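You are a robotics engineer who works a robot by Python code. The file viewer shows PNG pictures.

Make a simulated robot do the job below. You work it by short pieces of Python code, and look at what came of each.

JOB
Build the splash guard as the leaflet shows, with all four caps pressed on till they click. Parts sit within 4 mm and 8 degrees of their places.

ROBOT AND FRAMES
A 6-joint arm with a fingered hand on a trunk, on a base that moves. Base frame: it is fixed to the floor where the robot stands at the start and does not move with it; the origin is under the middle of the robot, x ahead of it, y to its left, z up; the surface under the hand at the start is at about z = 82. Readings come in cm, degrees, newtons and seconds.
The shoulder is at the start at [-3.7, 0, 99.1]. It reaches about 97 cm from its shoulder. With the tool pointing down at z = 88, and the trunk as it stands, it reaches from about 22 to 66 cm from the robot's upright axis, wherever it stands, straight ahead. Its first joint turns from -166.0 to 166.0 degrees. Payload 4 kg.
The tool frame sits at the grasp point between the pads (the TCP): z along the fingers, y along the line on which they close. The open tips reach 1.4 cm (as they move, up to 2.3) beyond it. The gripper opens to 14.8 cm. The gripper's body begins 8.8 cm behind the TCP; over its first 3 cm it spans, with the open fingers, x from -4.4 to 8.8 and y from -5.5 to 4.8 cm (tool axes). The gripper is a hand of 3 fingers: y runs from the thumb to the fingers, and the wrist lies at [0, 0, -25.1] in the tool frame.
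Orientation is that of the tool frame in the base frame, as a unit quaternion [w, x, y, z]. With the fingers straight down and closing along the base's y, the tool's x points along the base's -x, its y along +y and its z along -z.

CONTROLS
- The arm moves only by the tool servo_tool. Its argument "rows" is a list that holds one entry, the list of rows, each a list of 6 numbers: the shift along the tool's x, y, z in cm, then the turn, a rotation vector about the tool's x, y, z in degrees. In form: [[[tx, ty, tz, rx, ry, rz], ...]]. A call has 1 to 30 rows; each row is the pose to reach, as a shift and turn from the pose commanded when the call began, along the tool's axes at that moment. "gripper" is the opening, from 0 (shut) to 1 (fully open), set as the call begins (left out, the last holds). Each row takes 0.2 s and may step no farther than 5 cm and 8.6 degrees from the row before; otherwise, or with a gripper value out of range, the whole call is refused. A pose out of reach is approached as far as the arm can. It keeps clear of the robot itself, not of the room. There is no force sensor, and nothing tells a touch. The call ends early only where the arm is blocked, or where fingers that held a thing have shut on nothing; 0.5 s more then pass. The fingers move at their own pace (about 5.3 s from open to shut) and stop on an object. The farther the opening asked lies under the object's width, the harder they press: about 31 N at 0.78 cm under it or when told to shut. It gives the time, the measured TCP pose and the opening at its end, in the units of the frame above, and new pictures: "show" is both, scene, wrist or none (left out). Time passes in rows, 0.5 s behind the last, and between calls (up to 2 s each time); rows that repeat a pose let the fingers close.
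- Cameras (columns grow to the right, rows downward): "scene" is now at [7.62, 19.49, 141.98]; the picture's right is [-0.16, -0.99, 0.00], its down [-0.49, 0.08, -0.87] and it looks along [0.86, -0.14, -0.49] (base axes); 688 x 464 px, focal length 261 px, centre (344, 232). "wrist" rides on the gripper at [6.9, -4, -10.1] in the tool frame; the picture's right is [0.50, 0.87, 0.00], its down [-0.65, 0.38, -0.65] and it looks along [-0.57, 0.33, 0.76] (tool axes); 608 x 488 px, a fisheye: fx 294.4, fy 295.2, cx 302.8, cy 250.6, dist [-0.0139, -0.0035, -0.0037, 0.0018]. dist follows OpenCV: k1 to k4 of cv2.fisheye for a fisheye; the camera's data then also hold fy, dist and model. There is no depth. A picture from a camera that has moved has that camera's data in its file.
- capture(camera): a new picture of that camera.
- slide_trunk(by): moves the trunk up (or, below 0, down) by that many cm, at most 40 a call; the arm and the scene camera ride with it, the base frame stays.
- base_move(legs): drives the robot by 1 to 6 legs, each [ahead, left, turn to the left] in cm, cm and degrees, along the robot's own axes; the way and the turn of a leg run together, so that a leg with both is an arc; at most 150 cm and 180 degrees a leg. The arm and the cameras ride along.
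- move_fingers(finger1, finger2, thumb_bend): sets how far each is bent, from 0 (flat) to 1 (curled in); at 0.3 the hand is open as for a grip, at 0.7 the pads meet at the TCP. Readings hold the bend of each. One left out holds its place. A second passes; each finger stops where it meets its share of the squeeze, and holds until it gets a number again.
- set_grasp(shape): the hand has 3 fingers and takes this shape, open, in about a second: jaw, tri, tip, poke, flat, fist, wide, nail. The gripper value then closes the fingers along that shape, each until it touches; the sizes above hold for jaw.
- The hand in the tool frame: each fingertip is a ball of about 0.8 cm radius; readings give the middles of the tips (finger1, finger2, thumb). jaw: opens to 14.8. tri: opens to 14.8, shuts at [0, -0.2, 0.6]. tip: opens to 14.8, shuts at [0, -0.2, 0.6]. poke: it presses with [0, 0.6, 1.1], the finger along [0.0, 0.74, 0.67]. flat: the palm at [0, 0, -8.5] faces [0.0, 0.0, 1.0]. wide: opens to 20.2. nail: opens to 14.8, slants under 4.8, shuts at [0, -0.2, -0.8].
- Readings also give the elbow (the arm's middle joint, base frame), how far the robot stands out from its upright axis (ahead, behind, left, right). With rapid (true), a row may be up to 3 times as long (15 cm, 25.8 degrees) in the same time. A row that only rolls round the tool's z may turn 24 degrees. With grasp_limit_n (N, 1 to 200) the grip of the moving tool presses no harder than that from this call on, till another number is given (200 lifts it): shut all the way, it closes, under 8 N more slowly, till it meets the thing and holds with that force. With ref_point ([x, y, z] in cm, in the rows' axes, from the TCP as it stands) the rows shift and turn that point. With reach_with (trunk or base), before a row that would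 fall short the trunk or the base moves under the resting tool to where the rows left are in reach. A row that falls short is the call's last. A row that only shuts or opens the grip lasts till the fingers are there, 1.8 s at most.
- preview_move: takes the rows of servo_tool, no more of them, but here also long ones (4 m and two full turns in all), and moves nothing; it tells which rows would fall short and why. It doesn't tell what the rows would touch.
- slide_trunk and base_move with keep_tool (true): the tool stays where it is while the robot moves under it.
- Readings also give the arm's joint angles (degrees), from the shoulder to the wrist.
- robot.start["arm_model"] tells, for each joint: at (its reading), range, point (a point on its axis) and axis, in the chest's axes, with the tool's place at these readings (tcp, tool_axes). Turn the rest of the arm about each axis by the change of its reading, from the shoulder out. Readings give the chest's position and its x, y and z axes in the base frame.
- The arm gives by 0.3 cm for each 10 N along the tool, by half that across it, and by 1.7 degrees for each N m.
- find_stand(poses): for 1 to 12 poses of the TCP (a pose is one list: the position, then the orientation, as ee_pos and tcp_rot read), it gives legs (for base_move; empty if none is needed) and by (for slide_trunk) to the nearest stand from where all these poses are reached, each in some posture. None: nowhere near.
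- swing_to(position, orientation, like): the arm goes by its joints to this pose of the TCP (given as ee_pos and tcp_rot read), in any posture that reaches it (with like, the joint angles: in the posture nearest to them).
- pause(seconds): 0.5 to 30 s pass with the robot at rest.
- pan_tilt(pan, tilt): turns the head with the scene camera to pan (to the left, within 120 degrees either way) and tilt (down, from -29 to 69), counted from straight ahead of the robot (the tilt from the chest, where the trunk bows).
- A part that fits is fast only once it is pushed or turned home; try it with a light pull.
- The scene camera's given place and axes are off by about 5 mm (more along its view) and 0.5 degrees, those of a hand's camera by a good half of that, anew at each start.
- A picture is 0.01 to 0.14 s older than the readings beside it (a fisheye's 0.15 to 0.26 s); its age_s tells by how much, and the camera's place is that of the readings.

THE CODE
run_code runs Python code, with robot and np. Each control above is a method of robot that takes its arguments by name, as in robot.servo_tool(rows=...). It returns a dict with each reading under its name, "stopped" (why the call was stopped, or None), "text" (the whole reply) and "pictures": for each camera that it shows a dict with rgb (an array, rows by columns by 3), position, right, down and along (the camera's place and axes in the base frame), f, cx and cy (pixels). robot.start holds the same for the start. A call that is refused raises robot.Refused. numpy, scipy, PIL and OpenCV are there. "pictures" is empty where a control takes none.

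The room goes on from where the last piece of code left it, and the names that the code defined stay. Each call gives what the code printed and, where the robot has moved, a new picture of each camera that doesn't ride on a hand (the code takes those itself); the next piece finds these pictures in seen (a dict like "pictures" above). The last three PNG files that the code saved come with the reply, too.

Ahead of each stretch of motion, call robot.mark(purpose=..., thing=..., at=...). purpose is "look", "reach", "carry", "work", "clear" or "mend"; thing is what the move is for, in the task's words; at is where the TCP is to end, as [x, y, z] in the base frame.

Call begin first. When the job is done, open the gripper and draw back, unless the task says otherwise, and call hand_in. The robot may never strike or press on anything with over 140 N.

Request:
begin()

```text
The code runs in /workdir/runs/start0.
time_s: 0.0
ee_pos: [49.09, -17.34, 107.96]
tcp_rot: [-0.001, 0.001, 1.0, 0.0]
grip_width: 14.78
shape: jaw
bend: [0.3, 0.3, 0.3]
fingertips: [[7.15, 4.09, 0.56], [-7.14, 4.18, 0.6], [-0.02, -8.16, 0.61]]
joint angles: [21.0, 17.2, 0.0, 63.9, 4.1, 88.1, -110.8]
elbow: [16.69, -5.23, 130.17]
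trunk travel left (down, up): [-14.0, 17.7]
robot x, y, heading: [0.39, 0.29, -0.1]
stands out: [57.4, 31.6, 34.9, 26.4]
chest position: [-6.67, 0.06, 99.69]
chest axes: [[0.9799, 0.0, -0.1996], [0.0, 1.0, 0.0], [0.1996, 0.0, 0.9799]]
head pan, tilt: [-9.3, 29.4]
at 0 s; pictures: scene
```

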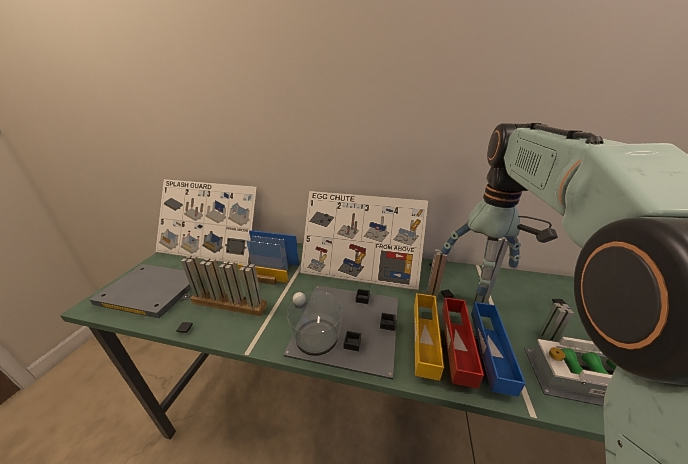

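```python
import numpy as np, cv2
from PIL import Image
s=robot.start
print({k:v for k,v in s.items() if k not in('pictures','text')})
p=s['pictures']['scene']
print({k:v for k,v in p.items() if k!='rgb'})
def crop(p,box,sc,name):
    im=Image.fromarray(p['rgb'] if isinstance(p,dict) else p).crop(box)
    im=im.resize((int(im.width*sc),int(im.height*sc)),Image.BICUBIC); im.save(name)
crop(p,(50,160,330,360),4,'a.png')
```

```text
{'stopped': None, 'time_s': 0.0, 'ee_pos': [49.09, -17.34, 107.96], 'tcp_rot': [-0.001, 0.001, 1.0, 0.0], 'grip_width': 14.78, 'shape': 'jaw', 'bend': [0.3, 0.3, 0.3], 'fingertips': [[7.15, 4.09, 0.56], [-7.14, 4.18, 0.6], [-0.02, -8.16, 0.61]], 'joint angles': [21.0, 17.2, 0.0, 63.9, 4.1, 88.1, -110.8], 'elbow': [16.69, -5.23, 130.17], 'trunk travel left (down, up)': [-14.0, 17.7], 'robot x, y, heading': [0.39, 0.29, -0.1], 'stands out': [57.4, 31.6, 34.9, 26.4], 'chest position': [-6.67, 0.06, 99.69], 'chest axes': [[0.9799, 0.0, -0.1996], [0.0, 1.0, 0.0], [0.1996, 0.0, 0.9799]], 'head pan, tilt': [-9.3, 29.4], 'arm_model': {'at': [21.04, 17.16, 0.0, 63.91, 4.12, 88.14, -110.79], 'range': [[-164.0, 164.0], [-84.0, 118.0], [0.0, 0.0], [2.0, 147.0], [-164.0, 164.0], [-115.0, 115.0], [-172.0, 172.0]], 'point': [[3.0, 0.0, -16.75], [3.0, 0.0, 0.0], [6.09, -1.19, 10.73], [16.7, -5.27, 34.65], [26.34, -8.98, 40.13], [48.01, -17.32, 43.77], [49.41, -17.32, 36.92]], 'axis': [[0.0, 0.0, -1.0], [0.3591, 0.9333, 0.0], [0.0, 0.0, 0.0], [0.3591, 0.9333, 0.0], [0.922, -0.3547, 0.1553], [0.3477, 0.9349, 0.071], [0.2002, 0.0, -0.9798]], 'slides': [False, False, False, False, False, False, False], 'tcp': [53.03, -17.32, 19.21], 'tool_axes': [[-0.9798, -0.0001, -0.2002], [-0.0001, 1.0, 0.0], [0.2002, 0.0, -0.9798]]}}
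{'position': array([  7.62,  19.49, 141.98]), 'right': array([-0.1619, -0.9868,  0.    ]), 'down': array([-0.4852,  0.0796, -0.8708]), 'along': array([ 0.8593, -0.141 , -0.4917]), 'f': 260.8, 'cx': 344.0, 'cy': 232.0, 'age_s': 0.106}
at 0 s; pictures: a.png
```

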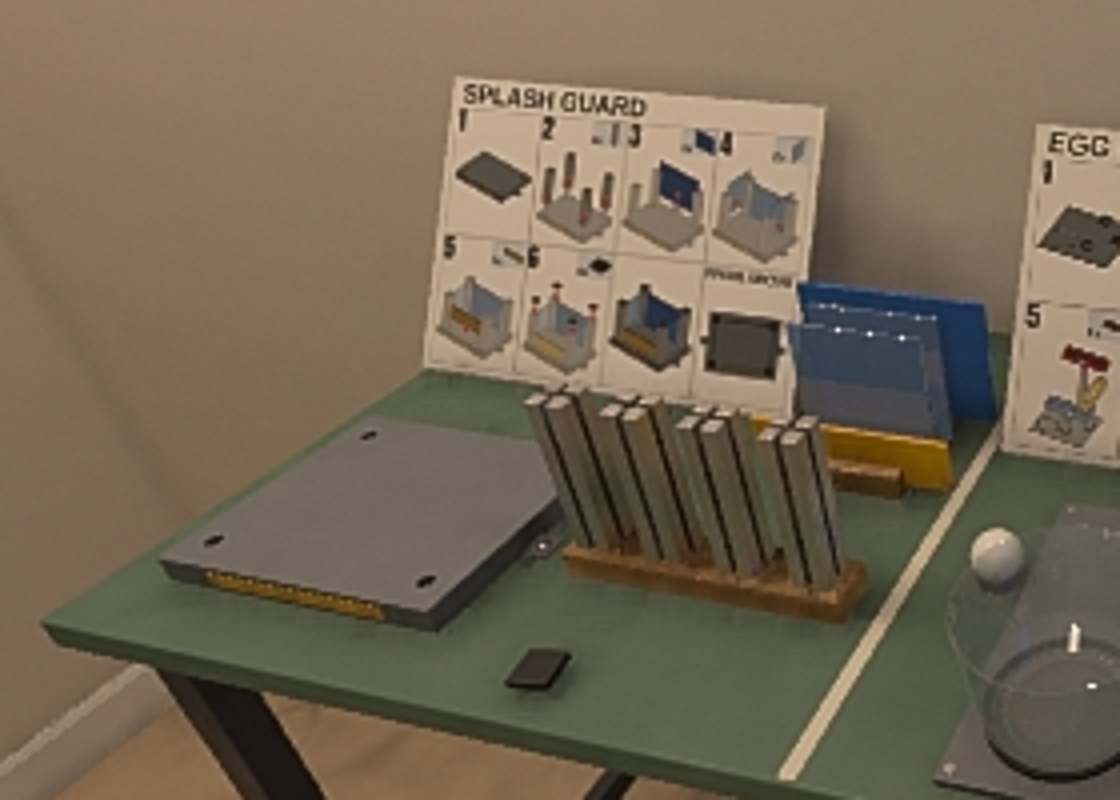

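```python
def ray(p,u,v):
    if 'dist' in p and p.get('dist') is not None:
        K=np.array([[p['f'],0,p['cx']],[0,p.get('fy',p['f']),p['cy']],[0,0,1.]])
        x,y=cv2.fisheye.undistortPoints(np.array([[[u,v]]],float),K,np.array(p['dist'],float).reshape(4,1))[0,0]
    else:
        x=(u-p['cx'])/p['f']; y=(v-p['cy'])/p['f']
    d=np.array(p['along'])+x*np.array(p['right'])+y*np.array(p['down'])
    return np.array(p['position'],float),d/np.linalg.norm(d)
def bp(p,u,v,z):
    o,d=ray(p,u,v); return o+d*(z-o[2])/d[2]
def proj(p,P):
    P=np.atleast_2d(np.array(P,float))-np.array(p['position'])
    c=np.stack([P@np.array(p['right']),P@np.array(p['down']),P@np.array(p['along'])],1)
    if 'dist' in p and p.get('dist') is not None:
        r=np.hypot(c[:,0],c[:,1]); th=np.arctan2(r,c[:,2]); k=p['dist']
        td=th*(1+k[0]*th**2+k[1]*th**4+k[2]*th**6+k[3]*th**8)
        return np.stack([p['cx']+p['f']*td*c[:,0]/np.maximum(r,1e-9),p['cy']+p.get('fy',p['f'])*td*c[:,1]/np.maximum(r,1e-9)],1)
    return np.stack([p['cx']+p['f']*c[:,0]/c[:,2],p['cy']+p['f']*c[:,1]/c[:,2]],1)
np.set_printoptions(precision=2,suppress=True)
for n,(u,v,z) in dict(tcFL=(61,316,82),tcBL=(156,252,82),tfront=(600,434,82),tape0=(247,354,82),tape1=(299,267,82),bFL=(90,299.5,84),bFR=(157,313,84),bBL=(141,264,84),cap=(184.5,327,82.5),rackL=(192,304,82),rackR=(261,315,82),leafL=(156,252,82),panelR=(287,283,82),wall=(440,263,82)).items():
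    print(n,bp(p,u,v,z))
```

```text
tcFL [75.88 93.71 82.  ]
tcBL [108.45  81.4   82.  ]
tfront [ 24.31 -34.41  82.  ]
tape0 [53.82 37.05 82.  ]
tape1 [88.65 23.43 82.  ]
bFL [79.69 87.46 84.  ]
bFR [70.36 64.47 84.  ]
bBL [97.3  81.18 84.  ]
cap [65.09 55.63 82.5 ]
rackL [74.78 56.86 82.  ]
rackR [66.63 34.97 82.  ]
leafL [108.45  81.4   82.  ]
panelR [80.09 27.67 82.  ]
wall [ 82.4  -30.37  82.  ]
at 0 s; pictures: none, as the robot has not moved
```

```python
p0=p
crop(p,(400,200,640,430),4,'b.png')
robot.mark(purpose="look",thing="way to the splash guard kit",at=s['ee_pos'])
r=robot.pan_tilt(pan=55,tilt=42)
p1=r['pictures']['scene']
print(r['text'])
```

```text
time_s: 1.8
ee_pos: [49.09, -17.34, 107.96]
tcp_rot: [-0.001, 0.001, 1.0, 0.0]
grip_width: 14.78
shape: jaw
bend: [0.3, 0.3, 0.3]
fingertips: [[7.15, 4.09, 0.56], [-7.14, 4.18, 0.6], [-0.02, -8.16, 0.61]]
joint angles: [21.0, 17.2, 0.0, 63.9, 4.1, 88.1, -110.8]
elbow: [16.69, -5.23, 130.17]
trunk travel left (down, up): [-14.0, 17.7]
robot x, y, heading: [0.39, 0.29, -0.1]
stands out: [57.4, 31.6, 41.0, 26.4]
chest position: [-6.67, 0.06, 99.69]
chest axes: [[0.9799, 0.0, -0.1996], [0.0, 1.0, 0.0], [0.1996, 0.0, 0.9799]]
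head pan, tilt: [54.9, 42.0]
at 2 s; pictures: scene, b.png
```

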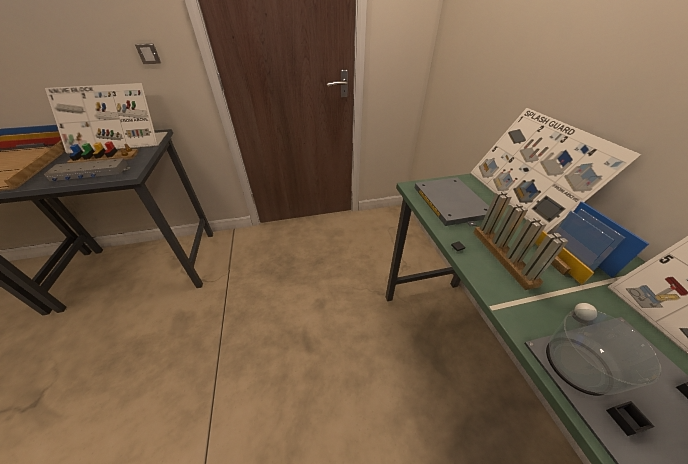

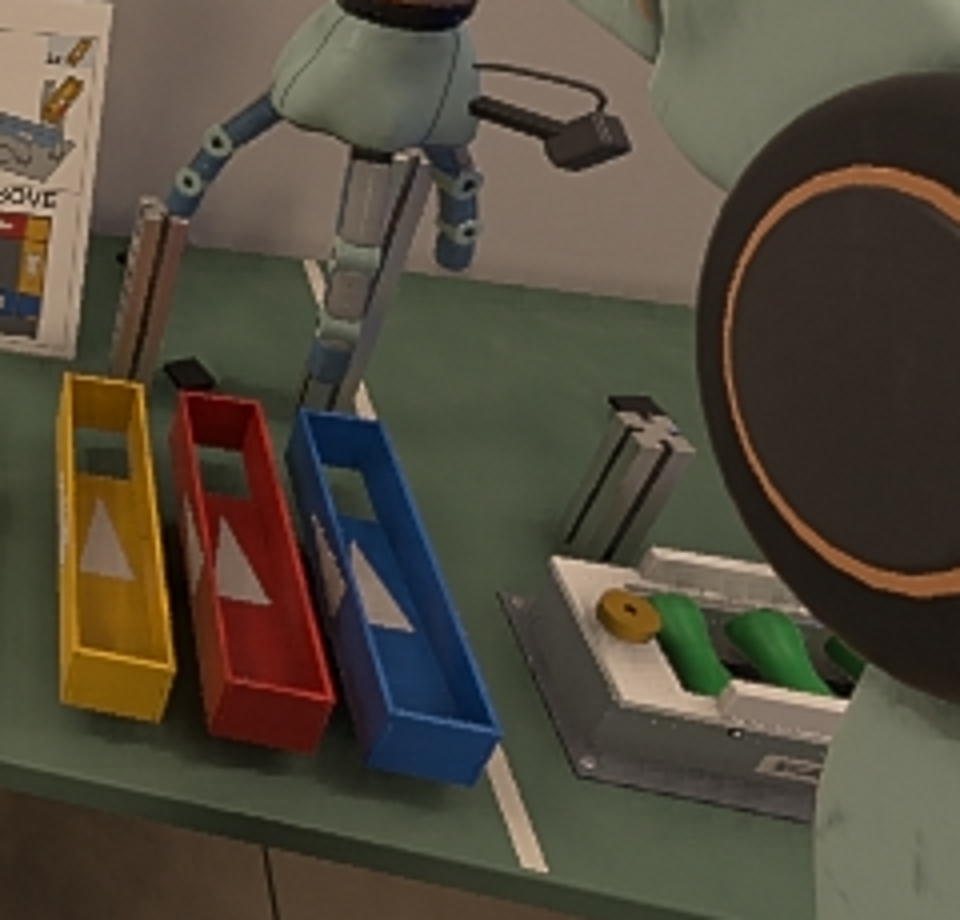

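```python
th=np.radians(-21.9); A=np.array([np.cos(th),np.sin(th),0]); B=np.array([-np.sin(th),np.cos(th),0])
def ab(P): P=np.array(P); return np.array([P@A,P@B,P[2]])
def height(p,base,uv):
    o,d=ray(p,*uv); t=((base-o)[:2]@d[:2])/(d[:2]@d[:2]); return o+t*d
for b,t in [((481,304),(497,240)),((431,294),(440,252))]:
    b=bp(p0,*b,82); print(ab(b),ab(height(p0,b,t)))
for n,(u,v,z) in dict(c=(397,183,82),f=(593,464,82),leg=(390,299,0),leg2=(456,286,0),ot=(199,287,0),ot2=(210,237,0),wall=(300,216,0)).items():
    print(n,ab(bp(p1,u,v,z)))
print({k:v for k,v in p1.items() if k!='rgb'})
crop(p1,(390,100,660,320),4,'a.png')
```

```text
[67.95 -7.96 82.  ] [ 68.49  -6.62 105.  ]
[69.2   7.07 82.  ] [69.21  7.11 98.58]
c [ 36.02 114.8   82.  ]
f [34.62 24.03 82.  ]
leg [ 41.81 111.2    0.  ]
leg2 [ 87.22 110.66   0.  ]
ot [-75.81 148.11   0.  ]
ot2 [-75.66 196.91   0.  ]
wall [ -4.03 207.26   0.  ]
{'position': array([  3.33,  28.06, 140.  ]), 'right': array([ 0.82, -0.58,  0.  ]), 'down': array([-0.38, -0.55, -0.74]), 'along': array([ 0.43,  0.61, -0.67]), 'f': 260.8, 'cx': 344.0, 'cy': 232.0, 'age_s': 0.085}
at 2 s; pictures: a.png
```

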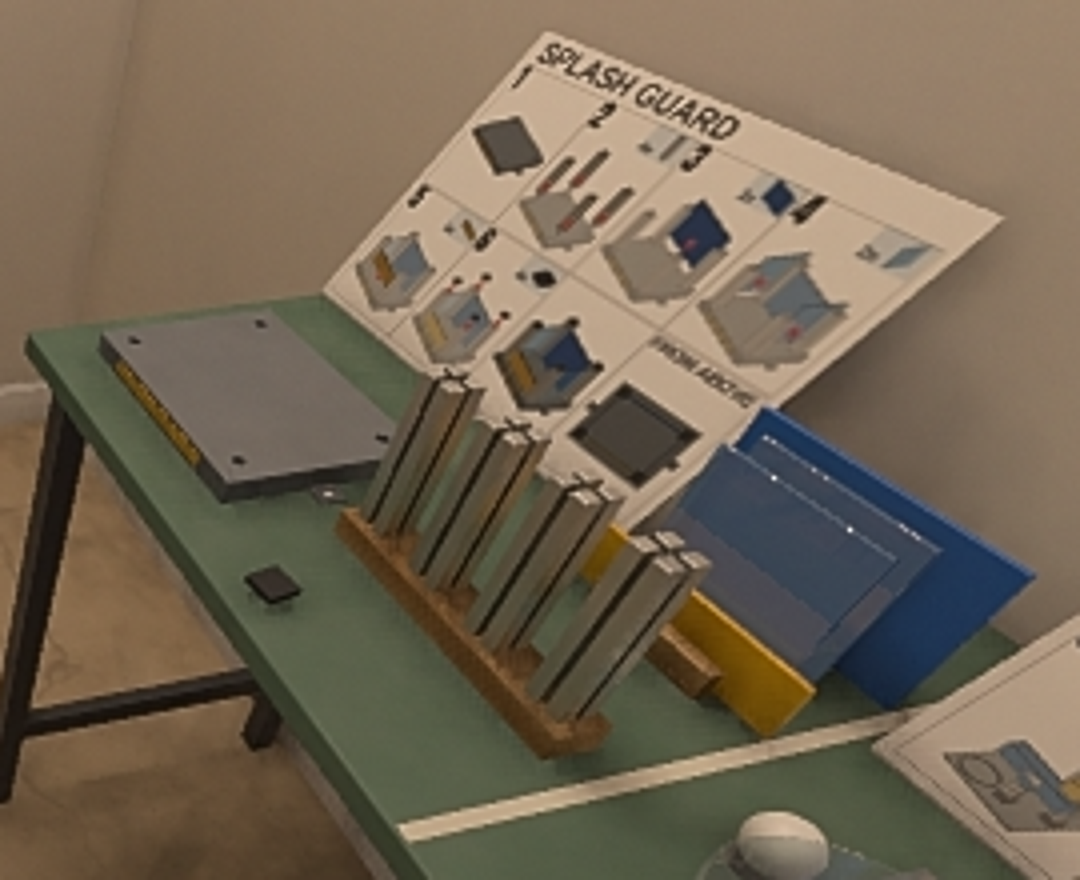

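```python
r=robot.capture(camera='wrist'); w0=r['pictures']['wrist']
print({k:v for k,v in w0.items() if k!='rgb'})
crop(w0,(0,0,608,488),2,'a.png')
crop(p0,(295,185,435,300),8,'b.png')
for uv in [(447,293),(558,301),(430,264)]: print(ab(bp(p0,*uv,83.5)))
```

```text
{'position': array([ 42.3 , -21.29, 118.16]), 'right': array([-0.5 ,  0.87,  0.  ]), 'down': array([0.65, 0.38, 0.65]), 'along': array([ 0.57,  0.33, -0.76]), 'f': 294.4, 'cx': 302.8, 'cy': 250.6, 'fy': 295.2, 'dist': array([-0.01, -0.  , -0.  ,  0.  ]), 'model': 'fisheye', 'age_s': 0.241}
[69.07  2.35 83.5 ]
[ 72.82 -30.87  83.5 ]
[84.1   6.73 83.5 ]
at 2 s; pictures: a.png, b.png
```

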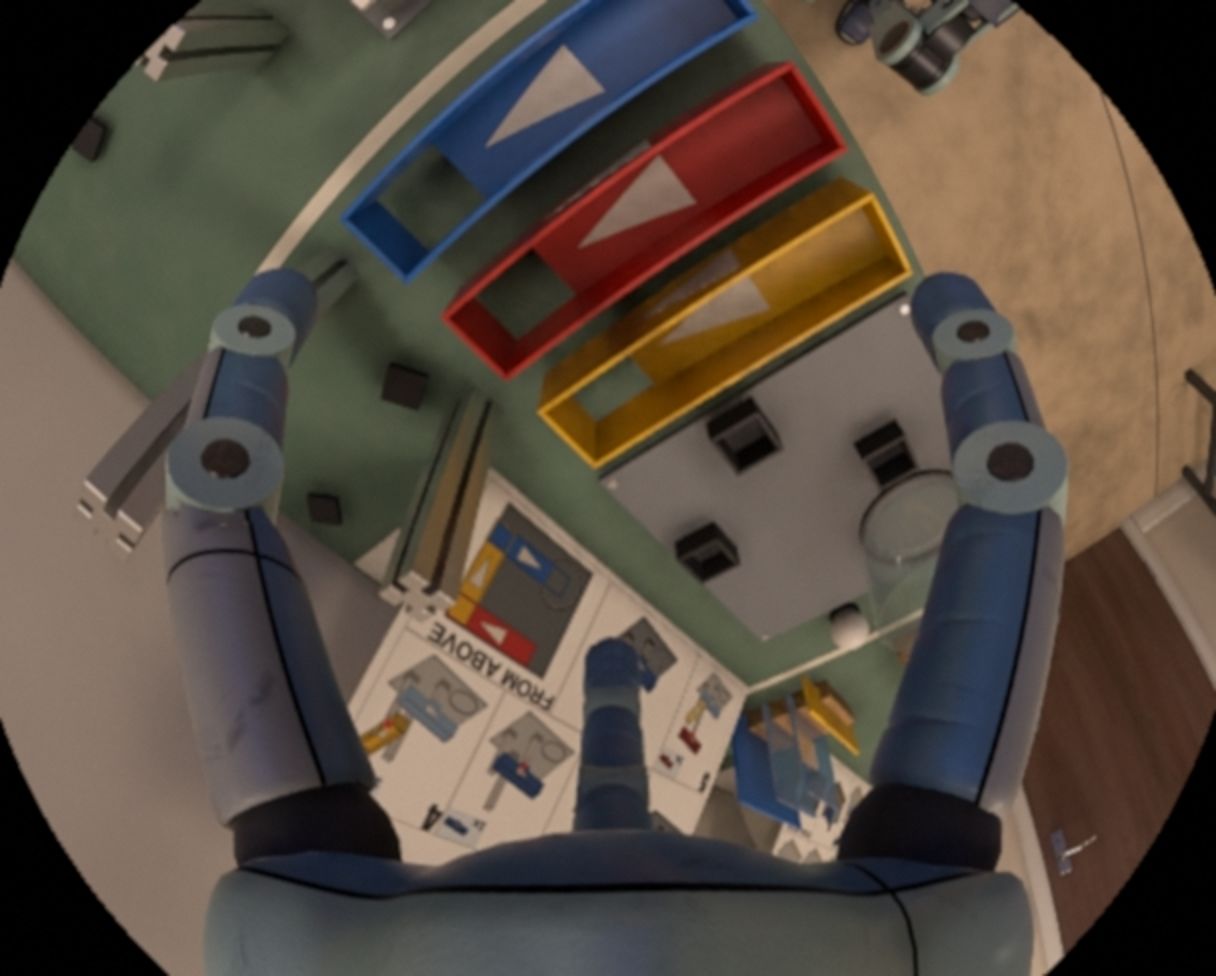

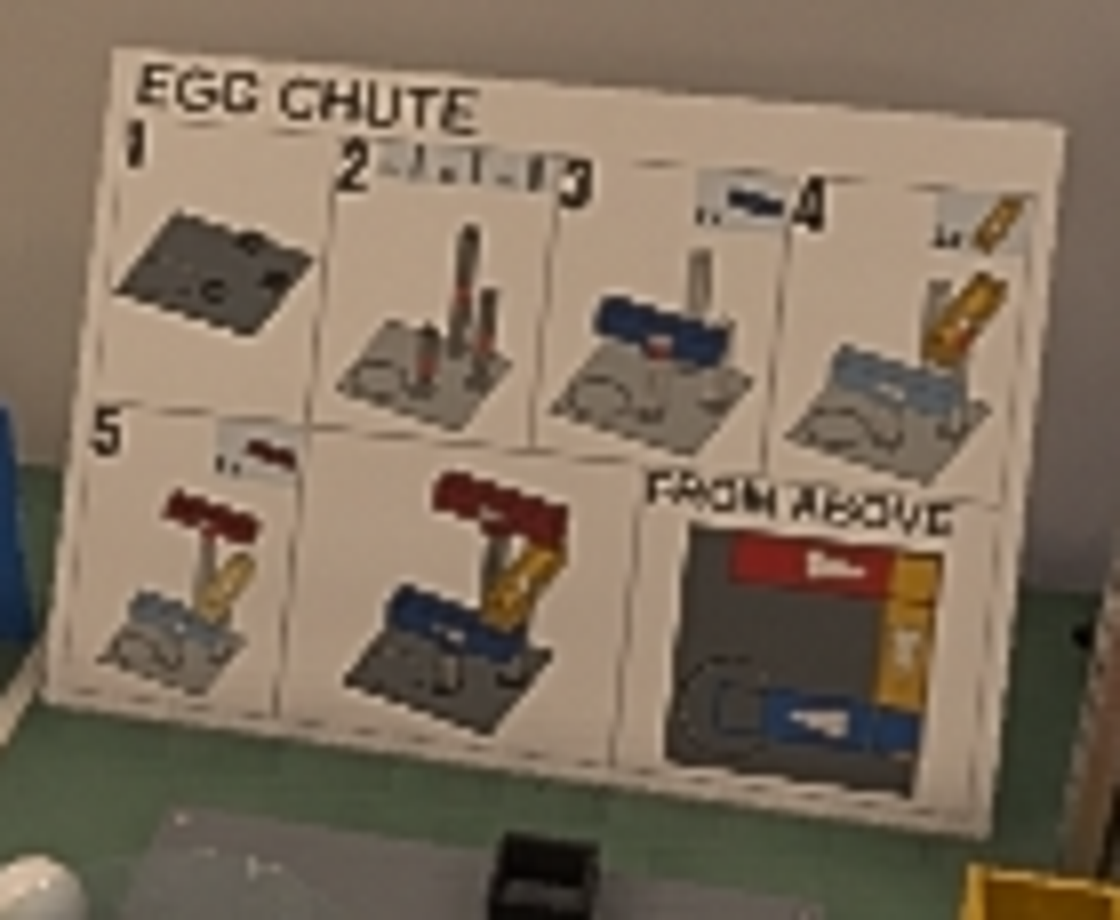

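```python
from scipy.spatial.transform import Rotation as Rot
def tri(*obs):
    M=np.zeros((3,3)); b=np.zeros(3); rs=[]
    for p,u,v in obs:
        o,d=ray(p,u,v); N=np.eye(3)-np.outer(d,d); M+=N; b+=N@o; rs.append((o,N))
    X=np.linalg.solve(M,b)
    return X,[round(float(np.linalg.norm(N@(X-o))),2) for o,N in rs]
for o in [((p0,447.5,293),(w0,202.5,194)),((p0,558,301),(w0,43,69))]:
    X,e=tri(*o); print(ab(X),e)
print(ab(bp(w0,162,255,83.5)), 'wheel',bp(w0,462,40,5))
print('back edge',ab(bp(w0,6,130,82)),ab(bp(w0,76,199,82)),ab(bp(w0,170,278,82)))
def W(a,b,z): return a*A+b*B+np.array([0,0,z])
def q_of(R): x,y,z,w=Rot.from_matrix(R).as_quat(); return [w,x,y,z]
def R_of(q): return Rot.from_quat([q[1],q[2],q[3],q[0]]).as_matrix()
def Rdown(yaw): # yaw in table frame; 0: y along +b
    return Rot.from_euler('z',th+np.radians(yaw)).as_matrix()@np.diag([-1.,1,-1])
poses=[list(W(*x))+q_of(Rdown(y)) for x,y in [((50,60,95),0),((50,60,105),0),((57,108,105),0),((44,108,95),0),((73,65,95),90),((73,65,112),90),((57,98,112),90)]]
print(robot.find_stand(poses=poses)['text'])
```

```text
[69.85  2.4  83.41] [0.52, 0.52]
[ 75.78 -32.85  81.09] [0.11, 0.11]
[85.32  5.49 83.5 ] wheel [ 3.26 27.25  5.  ]
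back edge [ 91.36 -35.91  82.  ] [ 90.57 -13.47  82.  ] [90.84 10.37 82.  ]
legs: [[52.5, 60.0, 0.0]]
by: 10.0
at 2 s; pictures: scene
```

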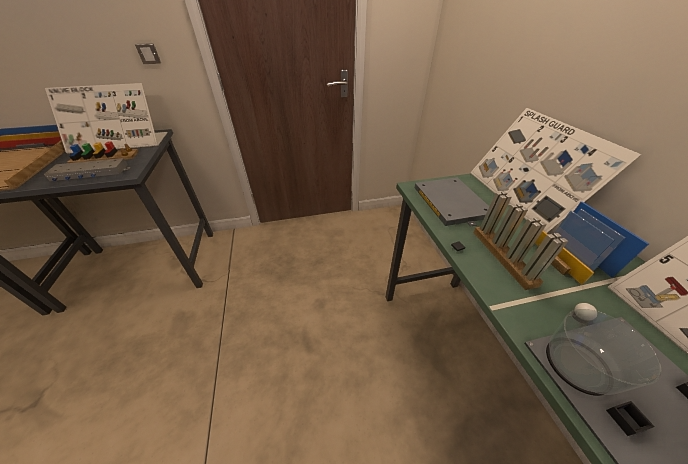

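```python
st=dict(s)
def upd(r):
    for k,v in r.items():
        if k not in('pictures','text'): st[k]=v
    return r
def leg_to(a,b,hd=-21.9):
    x,y,h=st['robot x, y, heading']; T=W(a,b,0)[:2]-np.array([x,y]); h0=np.radians(h); dt=np.radians(hd-h)
    hm=h0+dt/2; k=1 if abs(dt)<1e-6 else (dt/2)/np.sin(dt/2)
    return [float(k*(T[0]*np.cos(hm)+T[1]*np.sin(hm))),float(k*(-T[0]*np.sin(hm)+T[1]*np.cos(hm))),float(hd-h)]
L=leg_to(8,80); print(L)
robot.mark(purpose="reach",thing="splash guard kit",at=list(W(57,63,108)))
r=upd(robot.base_move(legs=[L])); print(r['text']); p2=r['pictures']['scene']
robot.mark(purpose="look",thing="leaflet and parts",at=st['ee_pos'])
r=upd(robot.pan_tilt(pan=-12,tilt=48)); p3=r['pictures']['scene']
print(ab(p3['position']))
```

```text
[22.793042667381993, 77.1493644672312, -21.799999999999997]
time_s: 9.0
ee_pos: [76.07, 36.4, 107.97]
tcp_rot: [0.0, 0.185, 0.983, 0.0]
grip_width: 14.78
shape: jaw
bend: [0.3, 0.3, 0.3]
fingertips: [[7.15, 4.09, 0.56], [-7.14, 4.18, 0.6], [-0.02, -8.16, 0.61]]
joint angles: [21.0, 17.2, 0.0, 63.9, 4.1, 88.1, -110.8]
elbow: [49.84, 59.61, 130.35]
trunk travel left (down, up): [-14.0, 17.7]
robot x, y, heading: [36.85, 70.84, -21.2]
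stands out: [57.4, 31.6, 41.0, 26.4]
chest position: [30.38, 72.8, 99.73]
chest axes: [[0.9131, -0.3555, -0.1997], [0.3628, 0.9319, 0.0001], [0.186, -0.0725, 0.9799]]
head pan, tilt: [54.9, 42.0]
[ 13.75  98.37 139.13]
at 11 s; pictures: scene
```

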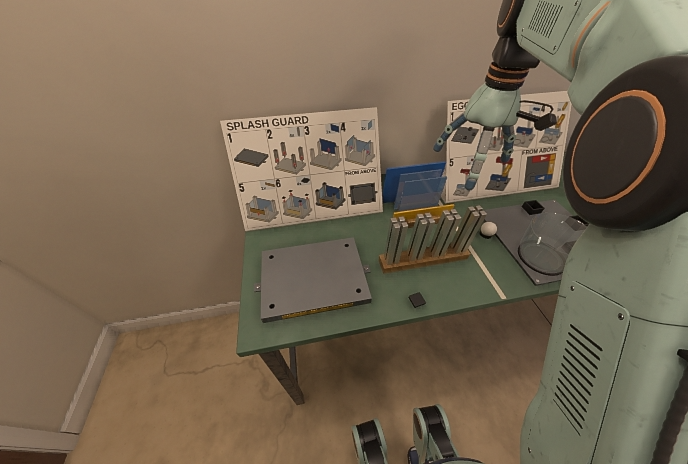

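```python
def cap(cam,n=1):
    ps=[robot.capture(camera=cam)['pictures'][cam] for i in range(n)]
    q=dict(ps[-1]); q['rgb']=np.clip(np.mean([x['rgb'].astype(float) for x in ps],0)+.5,0,255).astype(np.uint8); return q
p3=cap('scene',6); w3=cap('wrist',3)
crop(p3,(215,100,390,235),7,'a.png')
crop(p3,(240,150,510,335),5,'b.png')
crop(w3,(0,0,608,488),2,'c.png')
```

```text
at 11 s; pictures: a.png, b.png, c.png
```

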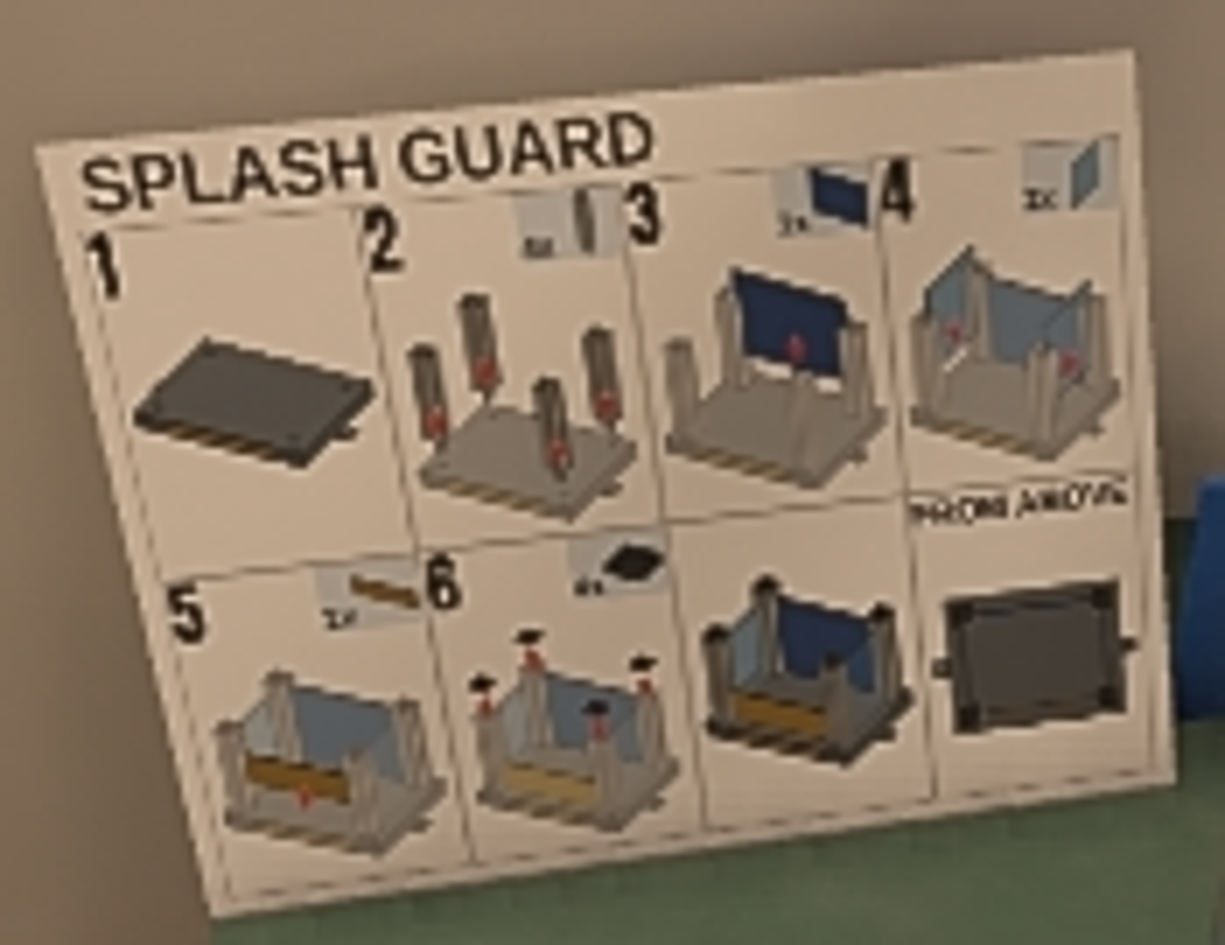

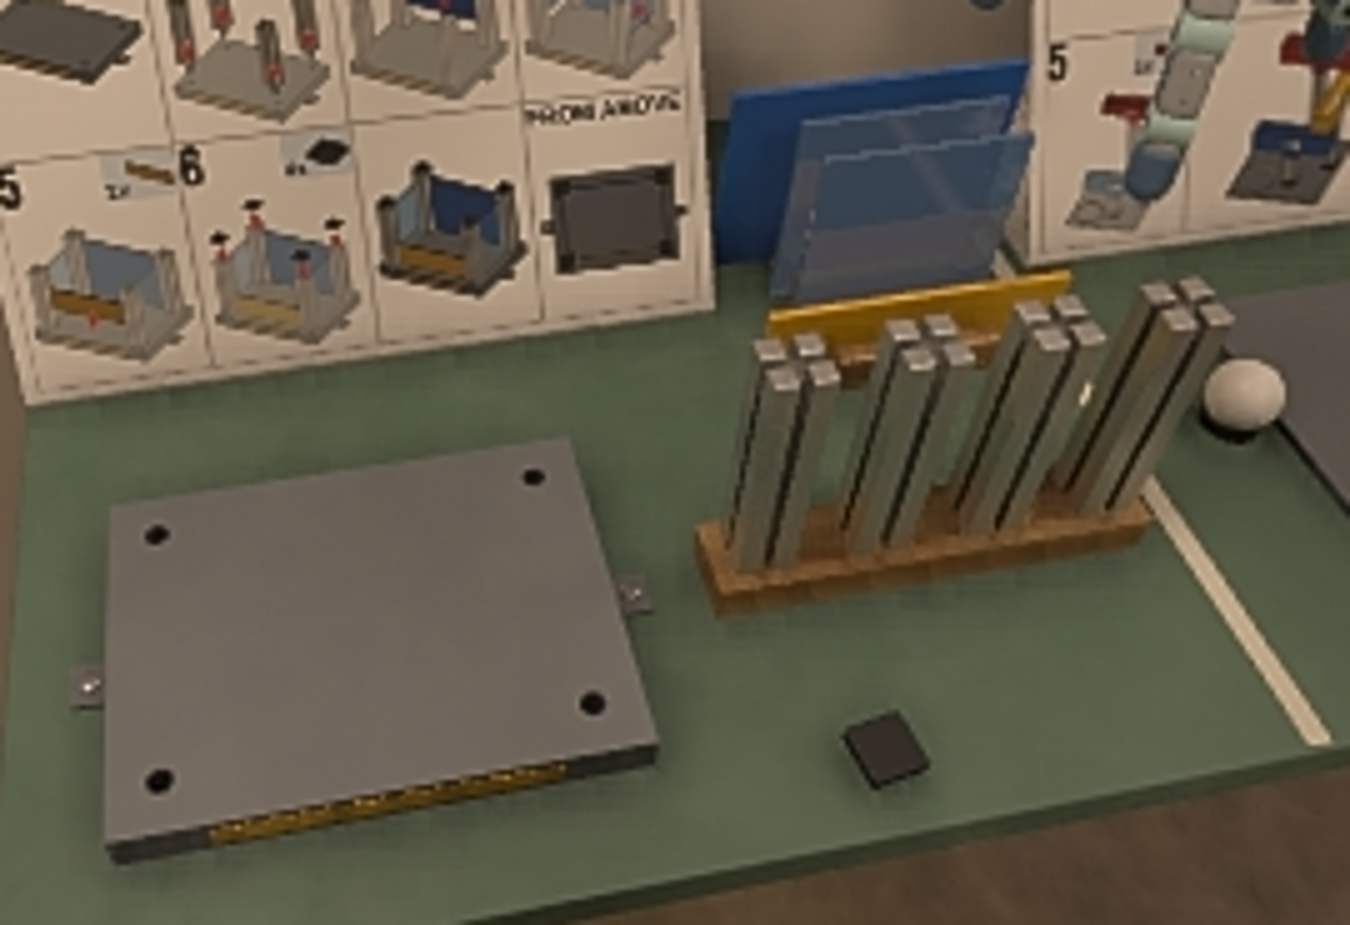

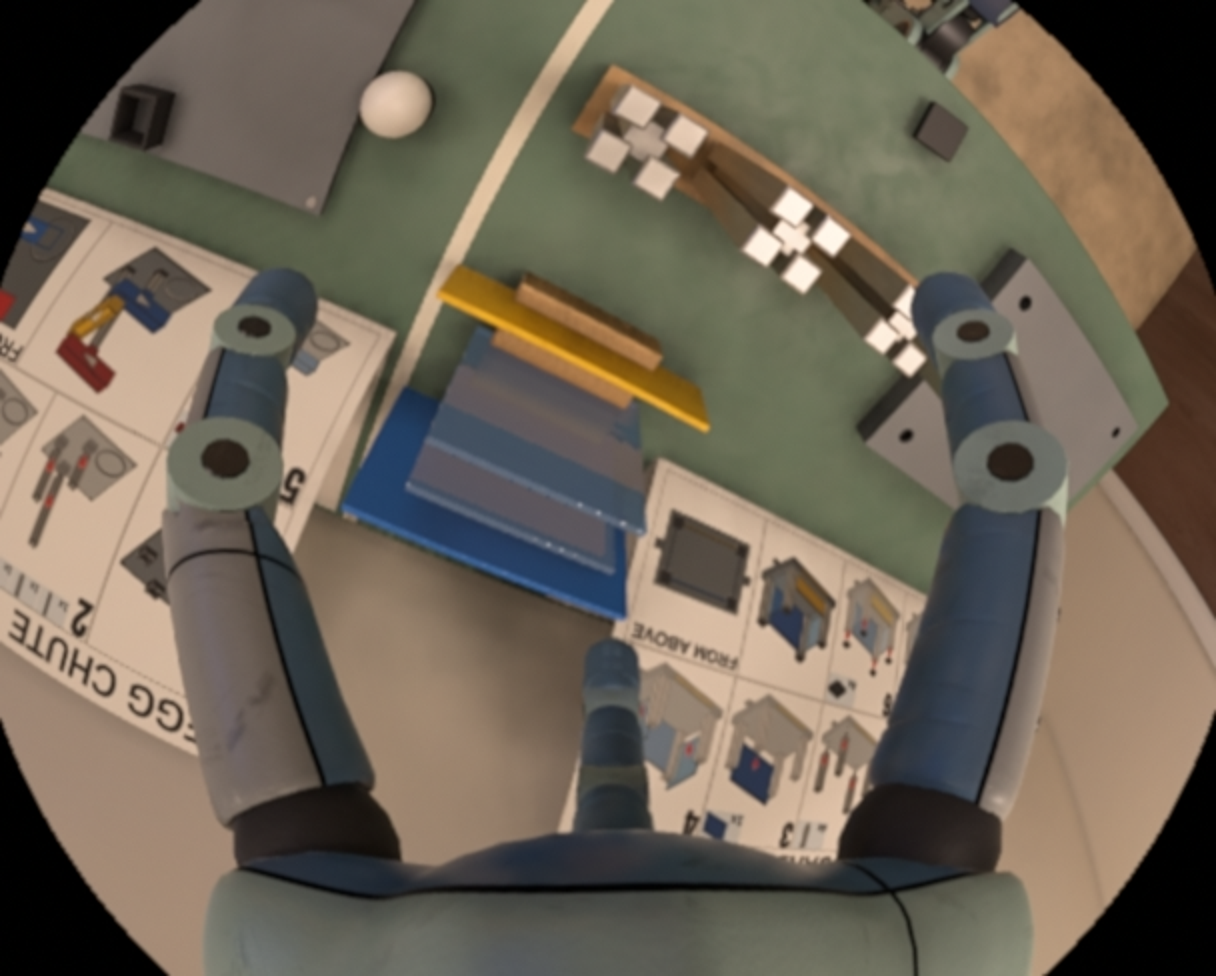

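```python
from PIL import ImageDraw
from scipy import ndimage as ndi
from scipy.optimize import least_squares
def gray(p): return p['rgb'].astype(float).mean(2)
def blob(p,u,v,r=5):
    g=gray(p)
    for it in range(2):
        i0,j0=int(v),int(u); sub=g[i0-r:i0+r+1,j0-r:j0+r+1]
        yy,xx=np.mgrid[i0-r:i0+r+1,j0-r:j0+r+1]+.5
        rr=np.hypot(xx-u,yy-v); bg=np.median(sub[(rr>r-1.5)&(rr<=r)])
        w=np.clip(bg*0.92-sub,0,None)*(rr<=r); u,v=(w*xx).sum()/w.sum(),(w*yy).sum()/w.sum()
    return u,v
H3={k:blob(p3,240+x/5,150+y/5) for k,(x,y) in dict(BL=(157,535),BR=(533,477),FL=(160,781),FR=(593,703)).items()}
Hw={k:blob(w3,x/2,y/2,7) for k,(x,y) in dict(BR=(906,435),FL=(1116,432),FR=(1025,302)).items()}
H1={k:blob(p1,390+x/4,100+y/4,3) for k,(x,y) in dict(BL=(260,323),FL=(135,341),FR=(238,461)).items()}
for k in H3:
    print(k,ab(bp(p3,*H3[k],84)))
    if k in Hw: X,e=tri((p3,*H3[k]),(w3,*Hw[k])); print('  w',ab(X),e,ab(bp(w3,*Hw[k],84)))
    if k in H1: X,e=tri((p3,*H3[k]),(p1,*H1[k])); print('  1',ab(X),e)
for (x,y),(u,v) in [((1186,305),(646,142)),((1059,323),(794,238))]:
    X,e=tri((p3,240+x/5,150+y/5),(w3,u/2,v/2)); print(ab(X),e)
crop(w3,(280,25,480,200),6,'a.png')
crop(p3,(375,195,495,280),10,'b.png')
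crop(w3,(160,120,370,320),6,'c.png')
```

```text
BL [ 57.48 109.02  84.  ]
  1 [ 58.99 109.18  82.82] [0.46, 0.46]
BR [57.45 88.89 84.  ]
  w [57.72 89.06 84.29] [0.43, 0.43] [58.17 89.7  84.  ]
FL [ 43.42 109.07  84.  ]
  w [ 43.61 109.2   84.37] [0.38, 0.38] [ 43.8  110.19  84.  ]
  1 [ 44.6  109.19  82.88] [0.53, 0.53]
FR [43.42 88.94 84.  ]
  w [43.69 89.16 84.22] [0.4, 0.4] [43.94 89.7  84.  ]
  1 [44.42 88.62 83.22] [0.52, 0.52]
[50.92 60.09 97.89] [0.43, 0.43]
[50.91 66.31 97.96] [0.38, 0.38]
at 11 s; pictures: a.png, b.png, c.png
```

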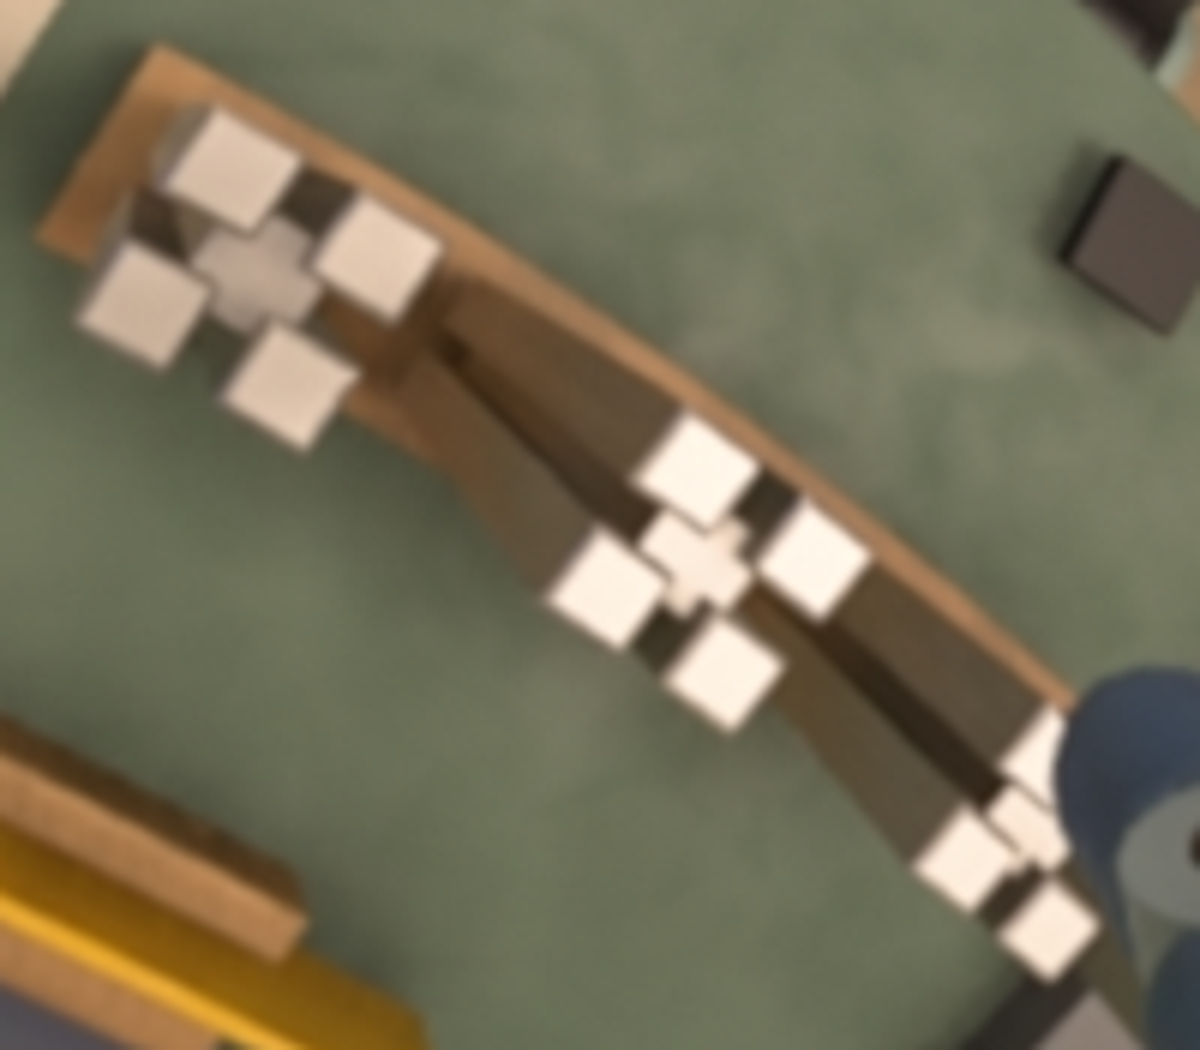

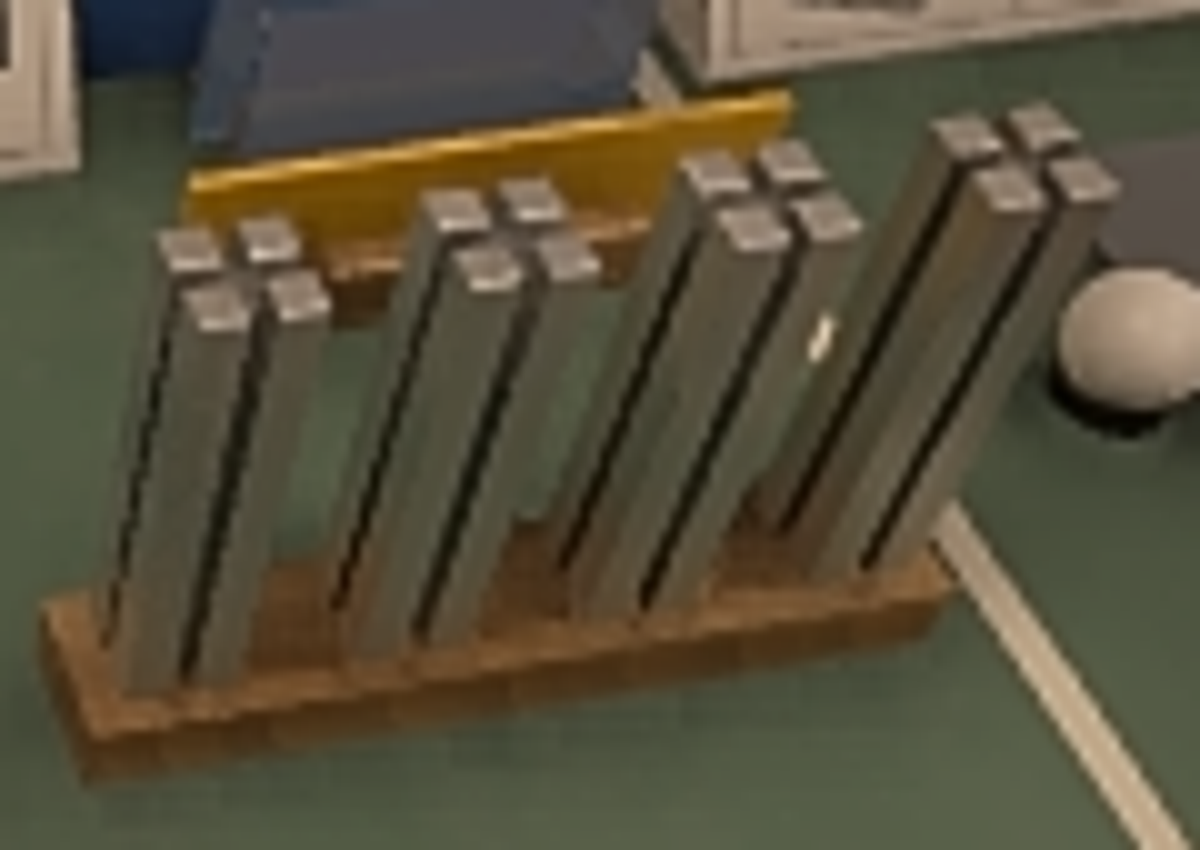

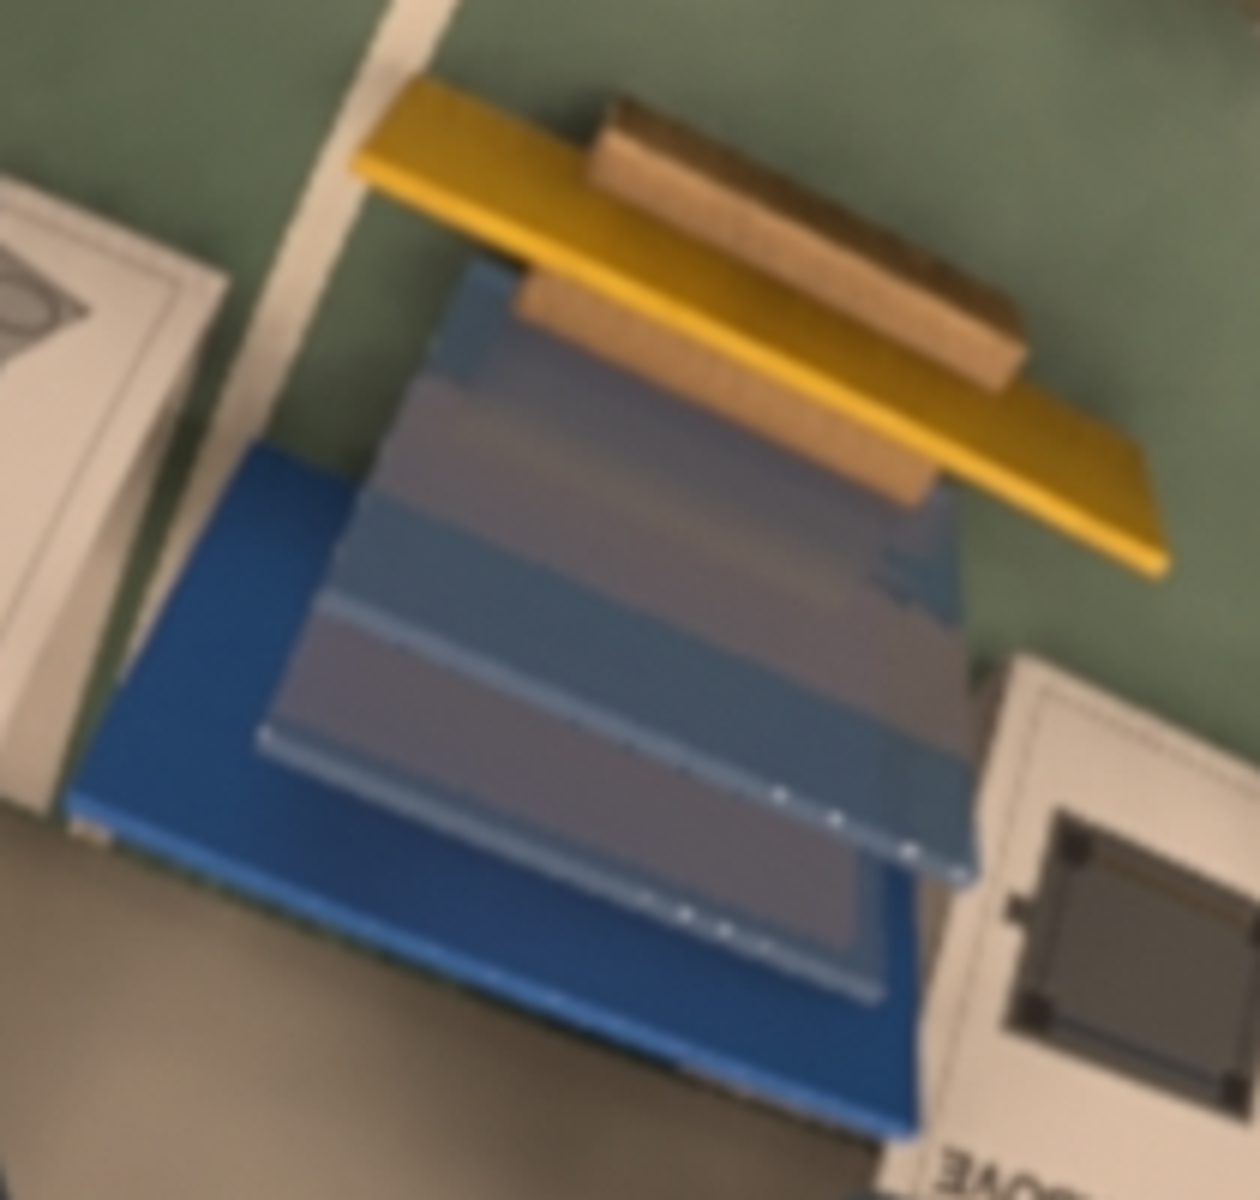

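```python
from scipy.spatial.transform import Slerp
RT=Rot.from_euler('z',th).as_matrix()   # table->base
def Rd(yaw): return Rot.from_euler('z',np.radians(yaw)).as_matrix()@np.diag([-1.,1,-1])
def meas(r=None):
    r=r or st; return RT.T@np.array(r['ee_pos']), RT.T@R_of(r['tcp_rot'])
def ypr(R): return Rot.from_matrix(R@np.diag([-1.,1,-1])).as_euler('zyx',degrees=True)  # yaw, about b, about a
cmd=list(meas())
def plan(wps,v=3.5,w=8.0,blend=2.0,start=None,ease=True):
    P0,R0=start or cmd
    Ps=[np.array(P0,float)];Rs=[R0]
    for P,R in wps:
        Ps.append(np.array(P,float)); Rs.append(Rs[-1] if R is None else (Rd(R) if np.isscalar(R) else R))
    d=[max(np.linalg.norm(Ps[i+1]-Ps[i])/v,np.degrees(Rot.from_matrix(Rs[i].T@Rs[i+1]).magnitude())/w,1e-4) for i in range(len(Ps)-1)]
    T=np.r_[0,np.cumsum(d)]; sl=Slerp(T,Rot.from_matrix(Rs)); Pa=np.array(Ps)
    lin=lambda t: np.array([np.interp(t,T,Pa[:,k]) for k in range(3)])
    def pos(t):
        for i in range(1,len(T)-1):
            h=min(blend/v,d[i-1]/2,d[i]/2)
            if abs(t-T[i])<h:
                s_=(t-T[i]+h)/(2*h); return (1-s_)**2*lin(T[i]-h)+2*s_*(1-s_)*Pa[i]+s_**2*lin(T[i]+h)
        return lin(t)
    n=int(np.ceil(T[-1]+(1 if ease and T[-1]>1.5 else 0)-1e-6)); n=max(n,1)
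    stp=np.ones(n)
    if ease and T[-1]>1.5: stp[0]=stp[-1]=.5
    ts=np.minimum(np.cumsum(stp)/stp.sum()*T[-1],T[-1])
    return [(pos(t),sl(t).as_matrix()) for t in ts]
def rows_of(ps,start=None):
    P0,R0=start or cmd
    return [[float(x) for x in np.r_[R0.T@(P-P0),np.degrees(Rot.from_matrix(R0.T@R).as_rotvec())]] for P,R in ps]
def report():
    P,R=meas(); print('t',st['time_s'],'tcp',P,'ypr',ypr(R),'| err',P-cmd[0],ypr(R)-ypr(cmd[1]),'| w',st['grip_width'],'tips',st['fingertips'],'J',st['joint angles'],'trunk',st['trunk travel left (down, up)'],'stop',st['stopped'])
def run(ps,**kw):
    for i in range(0,len(ps),30):
        ch=ps[i:i+30]
        r=upd(robot.servo_tool(rows=[rows_of(ch)],**kw)); kw.pop('gripper',None)
        cmd[0],cmd[1]=ch[-1]
        if r['stopped']: print(r['text']); break
    report(); return r
def go(wps,v=3.5,w=8.0,blend=2.0,hold=0,**kw):
    ps=plan(wps,v,w,blend); return run(ps+[ps[-1]]*hold,**kw)
def mark(pu,thing,P): robot.mark(purpose=pu,thing=thing,at=[float(x) for x in RT@np.array(P,float)])
def prev(wps):
    ps=[(np.array(P,float),Rd(R) if np.isscalar(R) else R) for P,R in wps]
    print(robot.preview_move(rows=[rows_of(ps)])['text'])
report()
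prev([((51,78.5,103),-90),((51,78.5,95),-90),((57.5,109,100),-90),((57.5,109,95),-90),((43.5,109,95),-90),((51,60,95),-90)])
prev([((76,66,100),-90),((76,66,92),-90),((57.5,99,112),-90),((57.5,99,95),-90),((50.5,109,112),0),((50.5,109,95),0)])
def overlay(p,box,sc,name,pts=None,segs=None,pr=None):
    im=Image.fromarray(p['rgb']).crop(box); im=im.resize((int(im.width*sc),int(im.height*sc)),Image.BICUBIC); d=ImageDraw.Draw(im)
    f=lambda uv:((uv[0]-box[0])*sc,(uv[1]-box[1])*sc)
    for uv in (pts if pts is not None else []):
        x,y=f(uv); d.ellipse((x-1.5,y-1.5,x+1.5,y+1.5),fill=(255,0,0))
    for sg in (segs or []): d.line([f(uv) for uv in sg],fill=(0,255,255),width=1)
    im.save(name); return im
def circ(o,C,r,n=40):
    d=C-o; L=np.linalg.norm(d); d/=L; e=np.cross(d,[0.3,0.5,1]); e/=np.linalg.norm(e); f=np.cross(d,e); t=np.linspace(0,2*np.pi,n)
    return C+r/np.sqrt(1-(r/L)**2)*(np.outer(np.cos(t),e)+np.outer(np.sin(t),f))
Rb=R_of(st['tcp_rot']); tips=[np.array(st['ee_pos'])+Rb@np.array(t) for t in st['fingertips']]
overlay(w3,(80,110,560,400),2.5,'a.png',segs=[proj(w3,circ(w3['position'],t,.8))+.5 for t in tips])
overlay(p3,(420,70,570,200),7,'b.png',segs=[proj(p3,circ(p3['position'],t,.8)) for t in tips])
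print(Rb.T@(w3['position']-st['ee_pos']),[list(np.round(Rb.T@w3[k],4)) for k in('right','down','along')],list(w3['dist']))
```

```text
t 10.7 tcp [ 57.    62.16 107.97] ypr [ 0.58  0.   -0.  ] | err [0. 0. 0.] [0. 0. 0.] | w 14.78 tips [[7.15, 4.09, 0.56], [-7.14, 4.18, 0.6], [-0.02, -8.16, 0.61]] J [21.0, 17.2, 0.0, 63.9, 4.1, 88.1, -110.8] trunk [-14.0, 17.7] stop None
every row is in reach
fingertips at the last pose, as now bent (base frame): [[76.1, 41.7, 94.4], [70.9, 28.5, 94.4], [62.1, 39.7, 94.4]]
would fall short: row 1, 2, 3 (row 1: the arm is stretched; short by 8.0 cm and 34.0 degrees; another posture of the arm reaches the last pose; with reach_with the robot looks for a place from which the rows are in reach)
fingertips at the last pose, as now bent (base frame): [[82.4, 88.8, 94.4], [95.6, 83.5, 94.4], [84.4, 74.7, 94.4]]
[  6.87  -3.87 -10.17] [[np.float64(0.4998), np.float64(0.8662), np.float64(0.0014)], [np.float64(-0.6547), np.float64(0.3788), np.float64(-0.6541)], [np.float64(-0.5671), np.float64(0.326), np.float64(0.7564)]] [np.float64(-0.0139), np.float64(-0.0035), np.float64(-0.0037), np.float64(0.0018)]
at 11 s; pictures: scene, a.png, b.png
```

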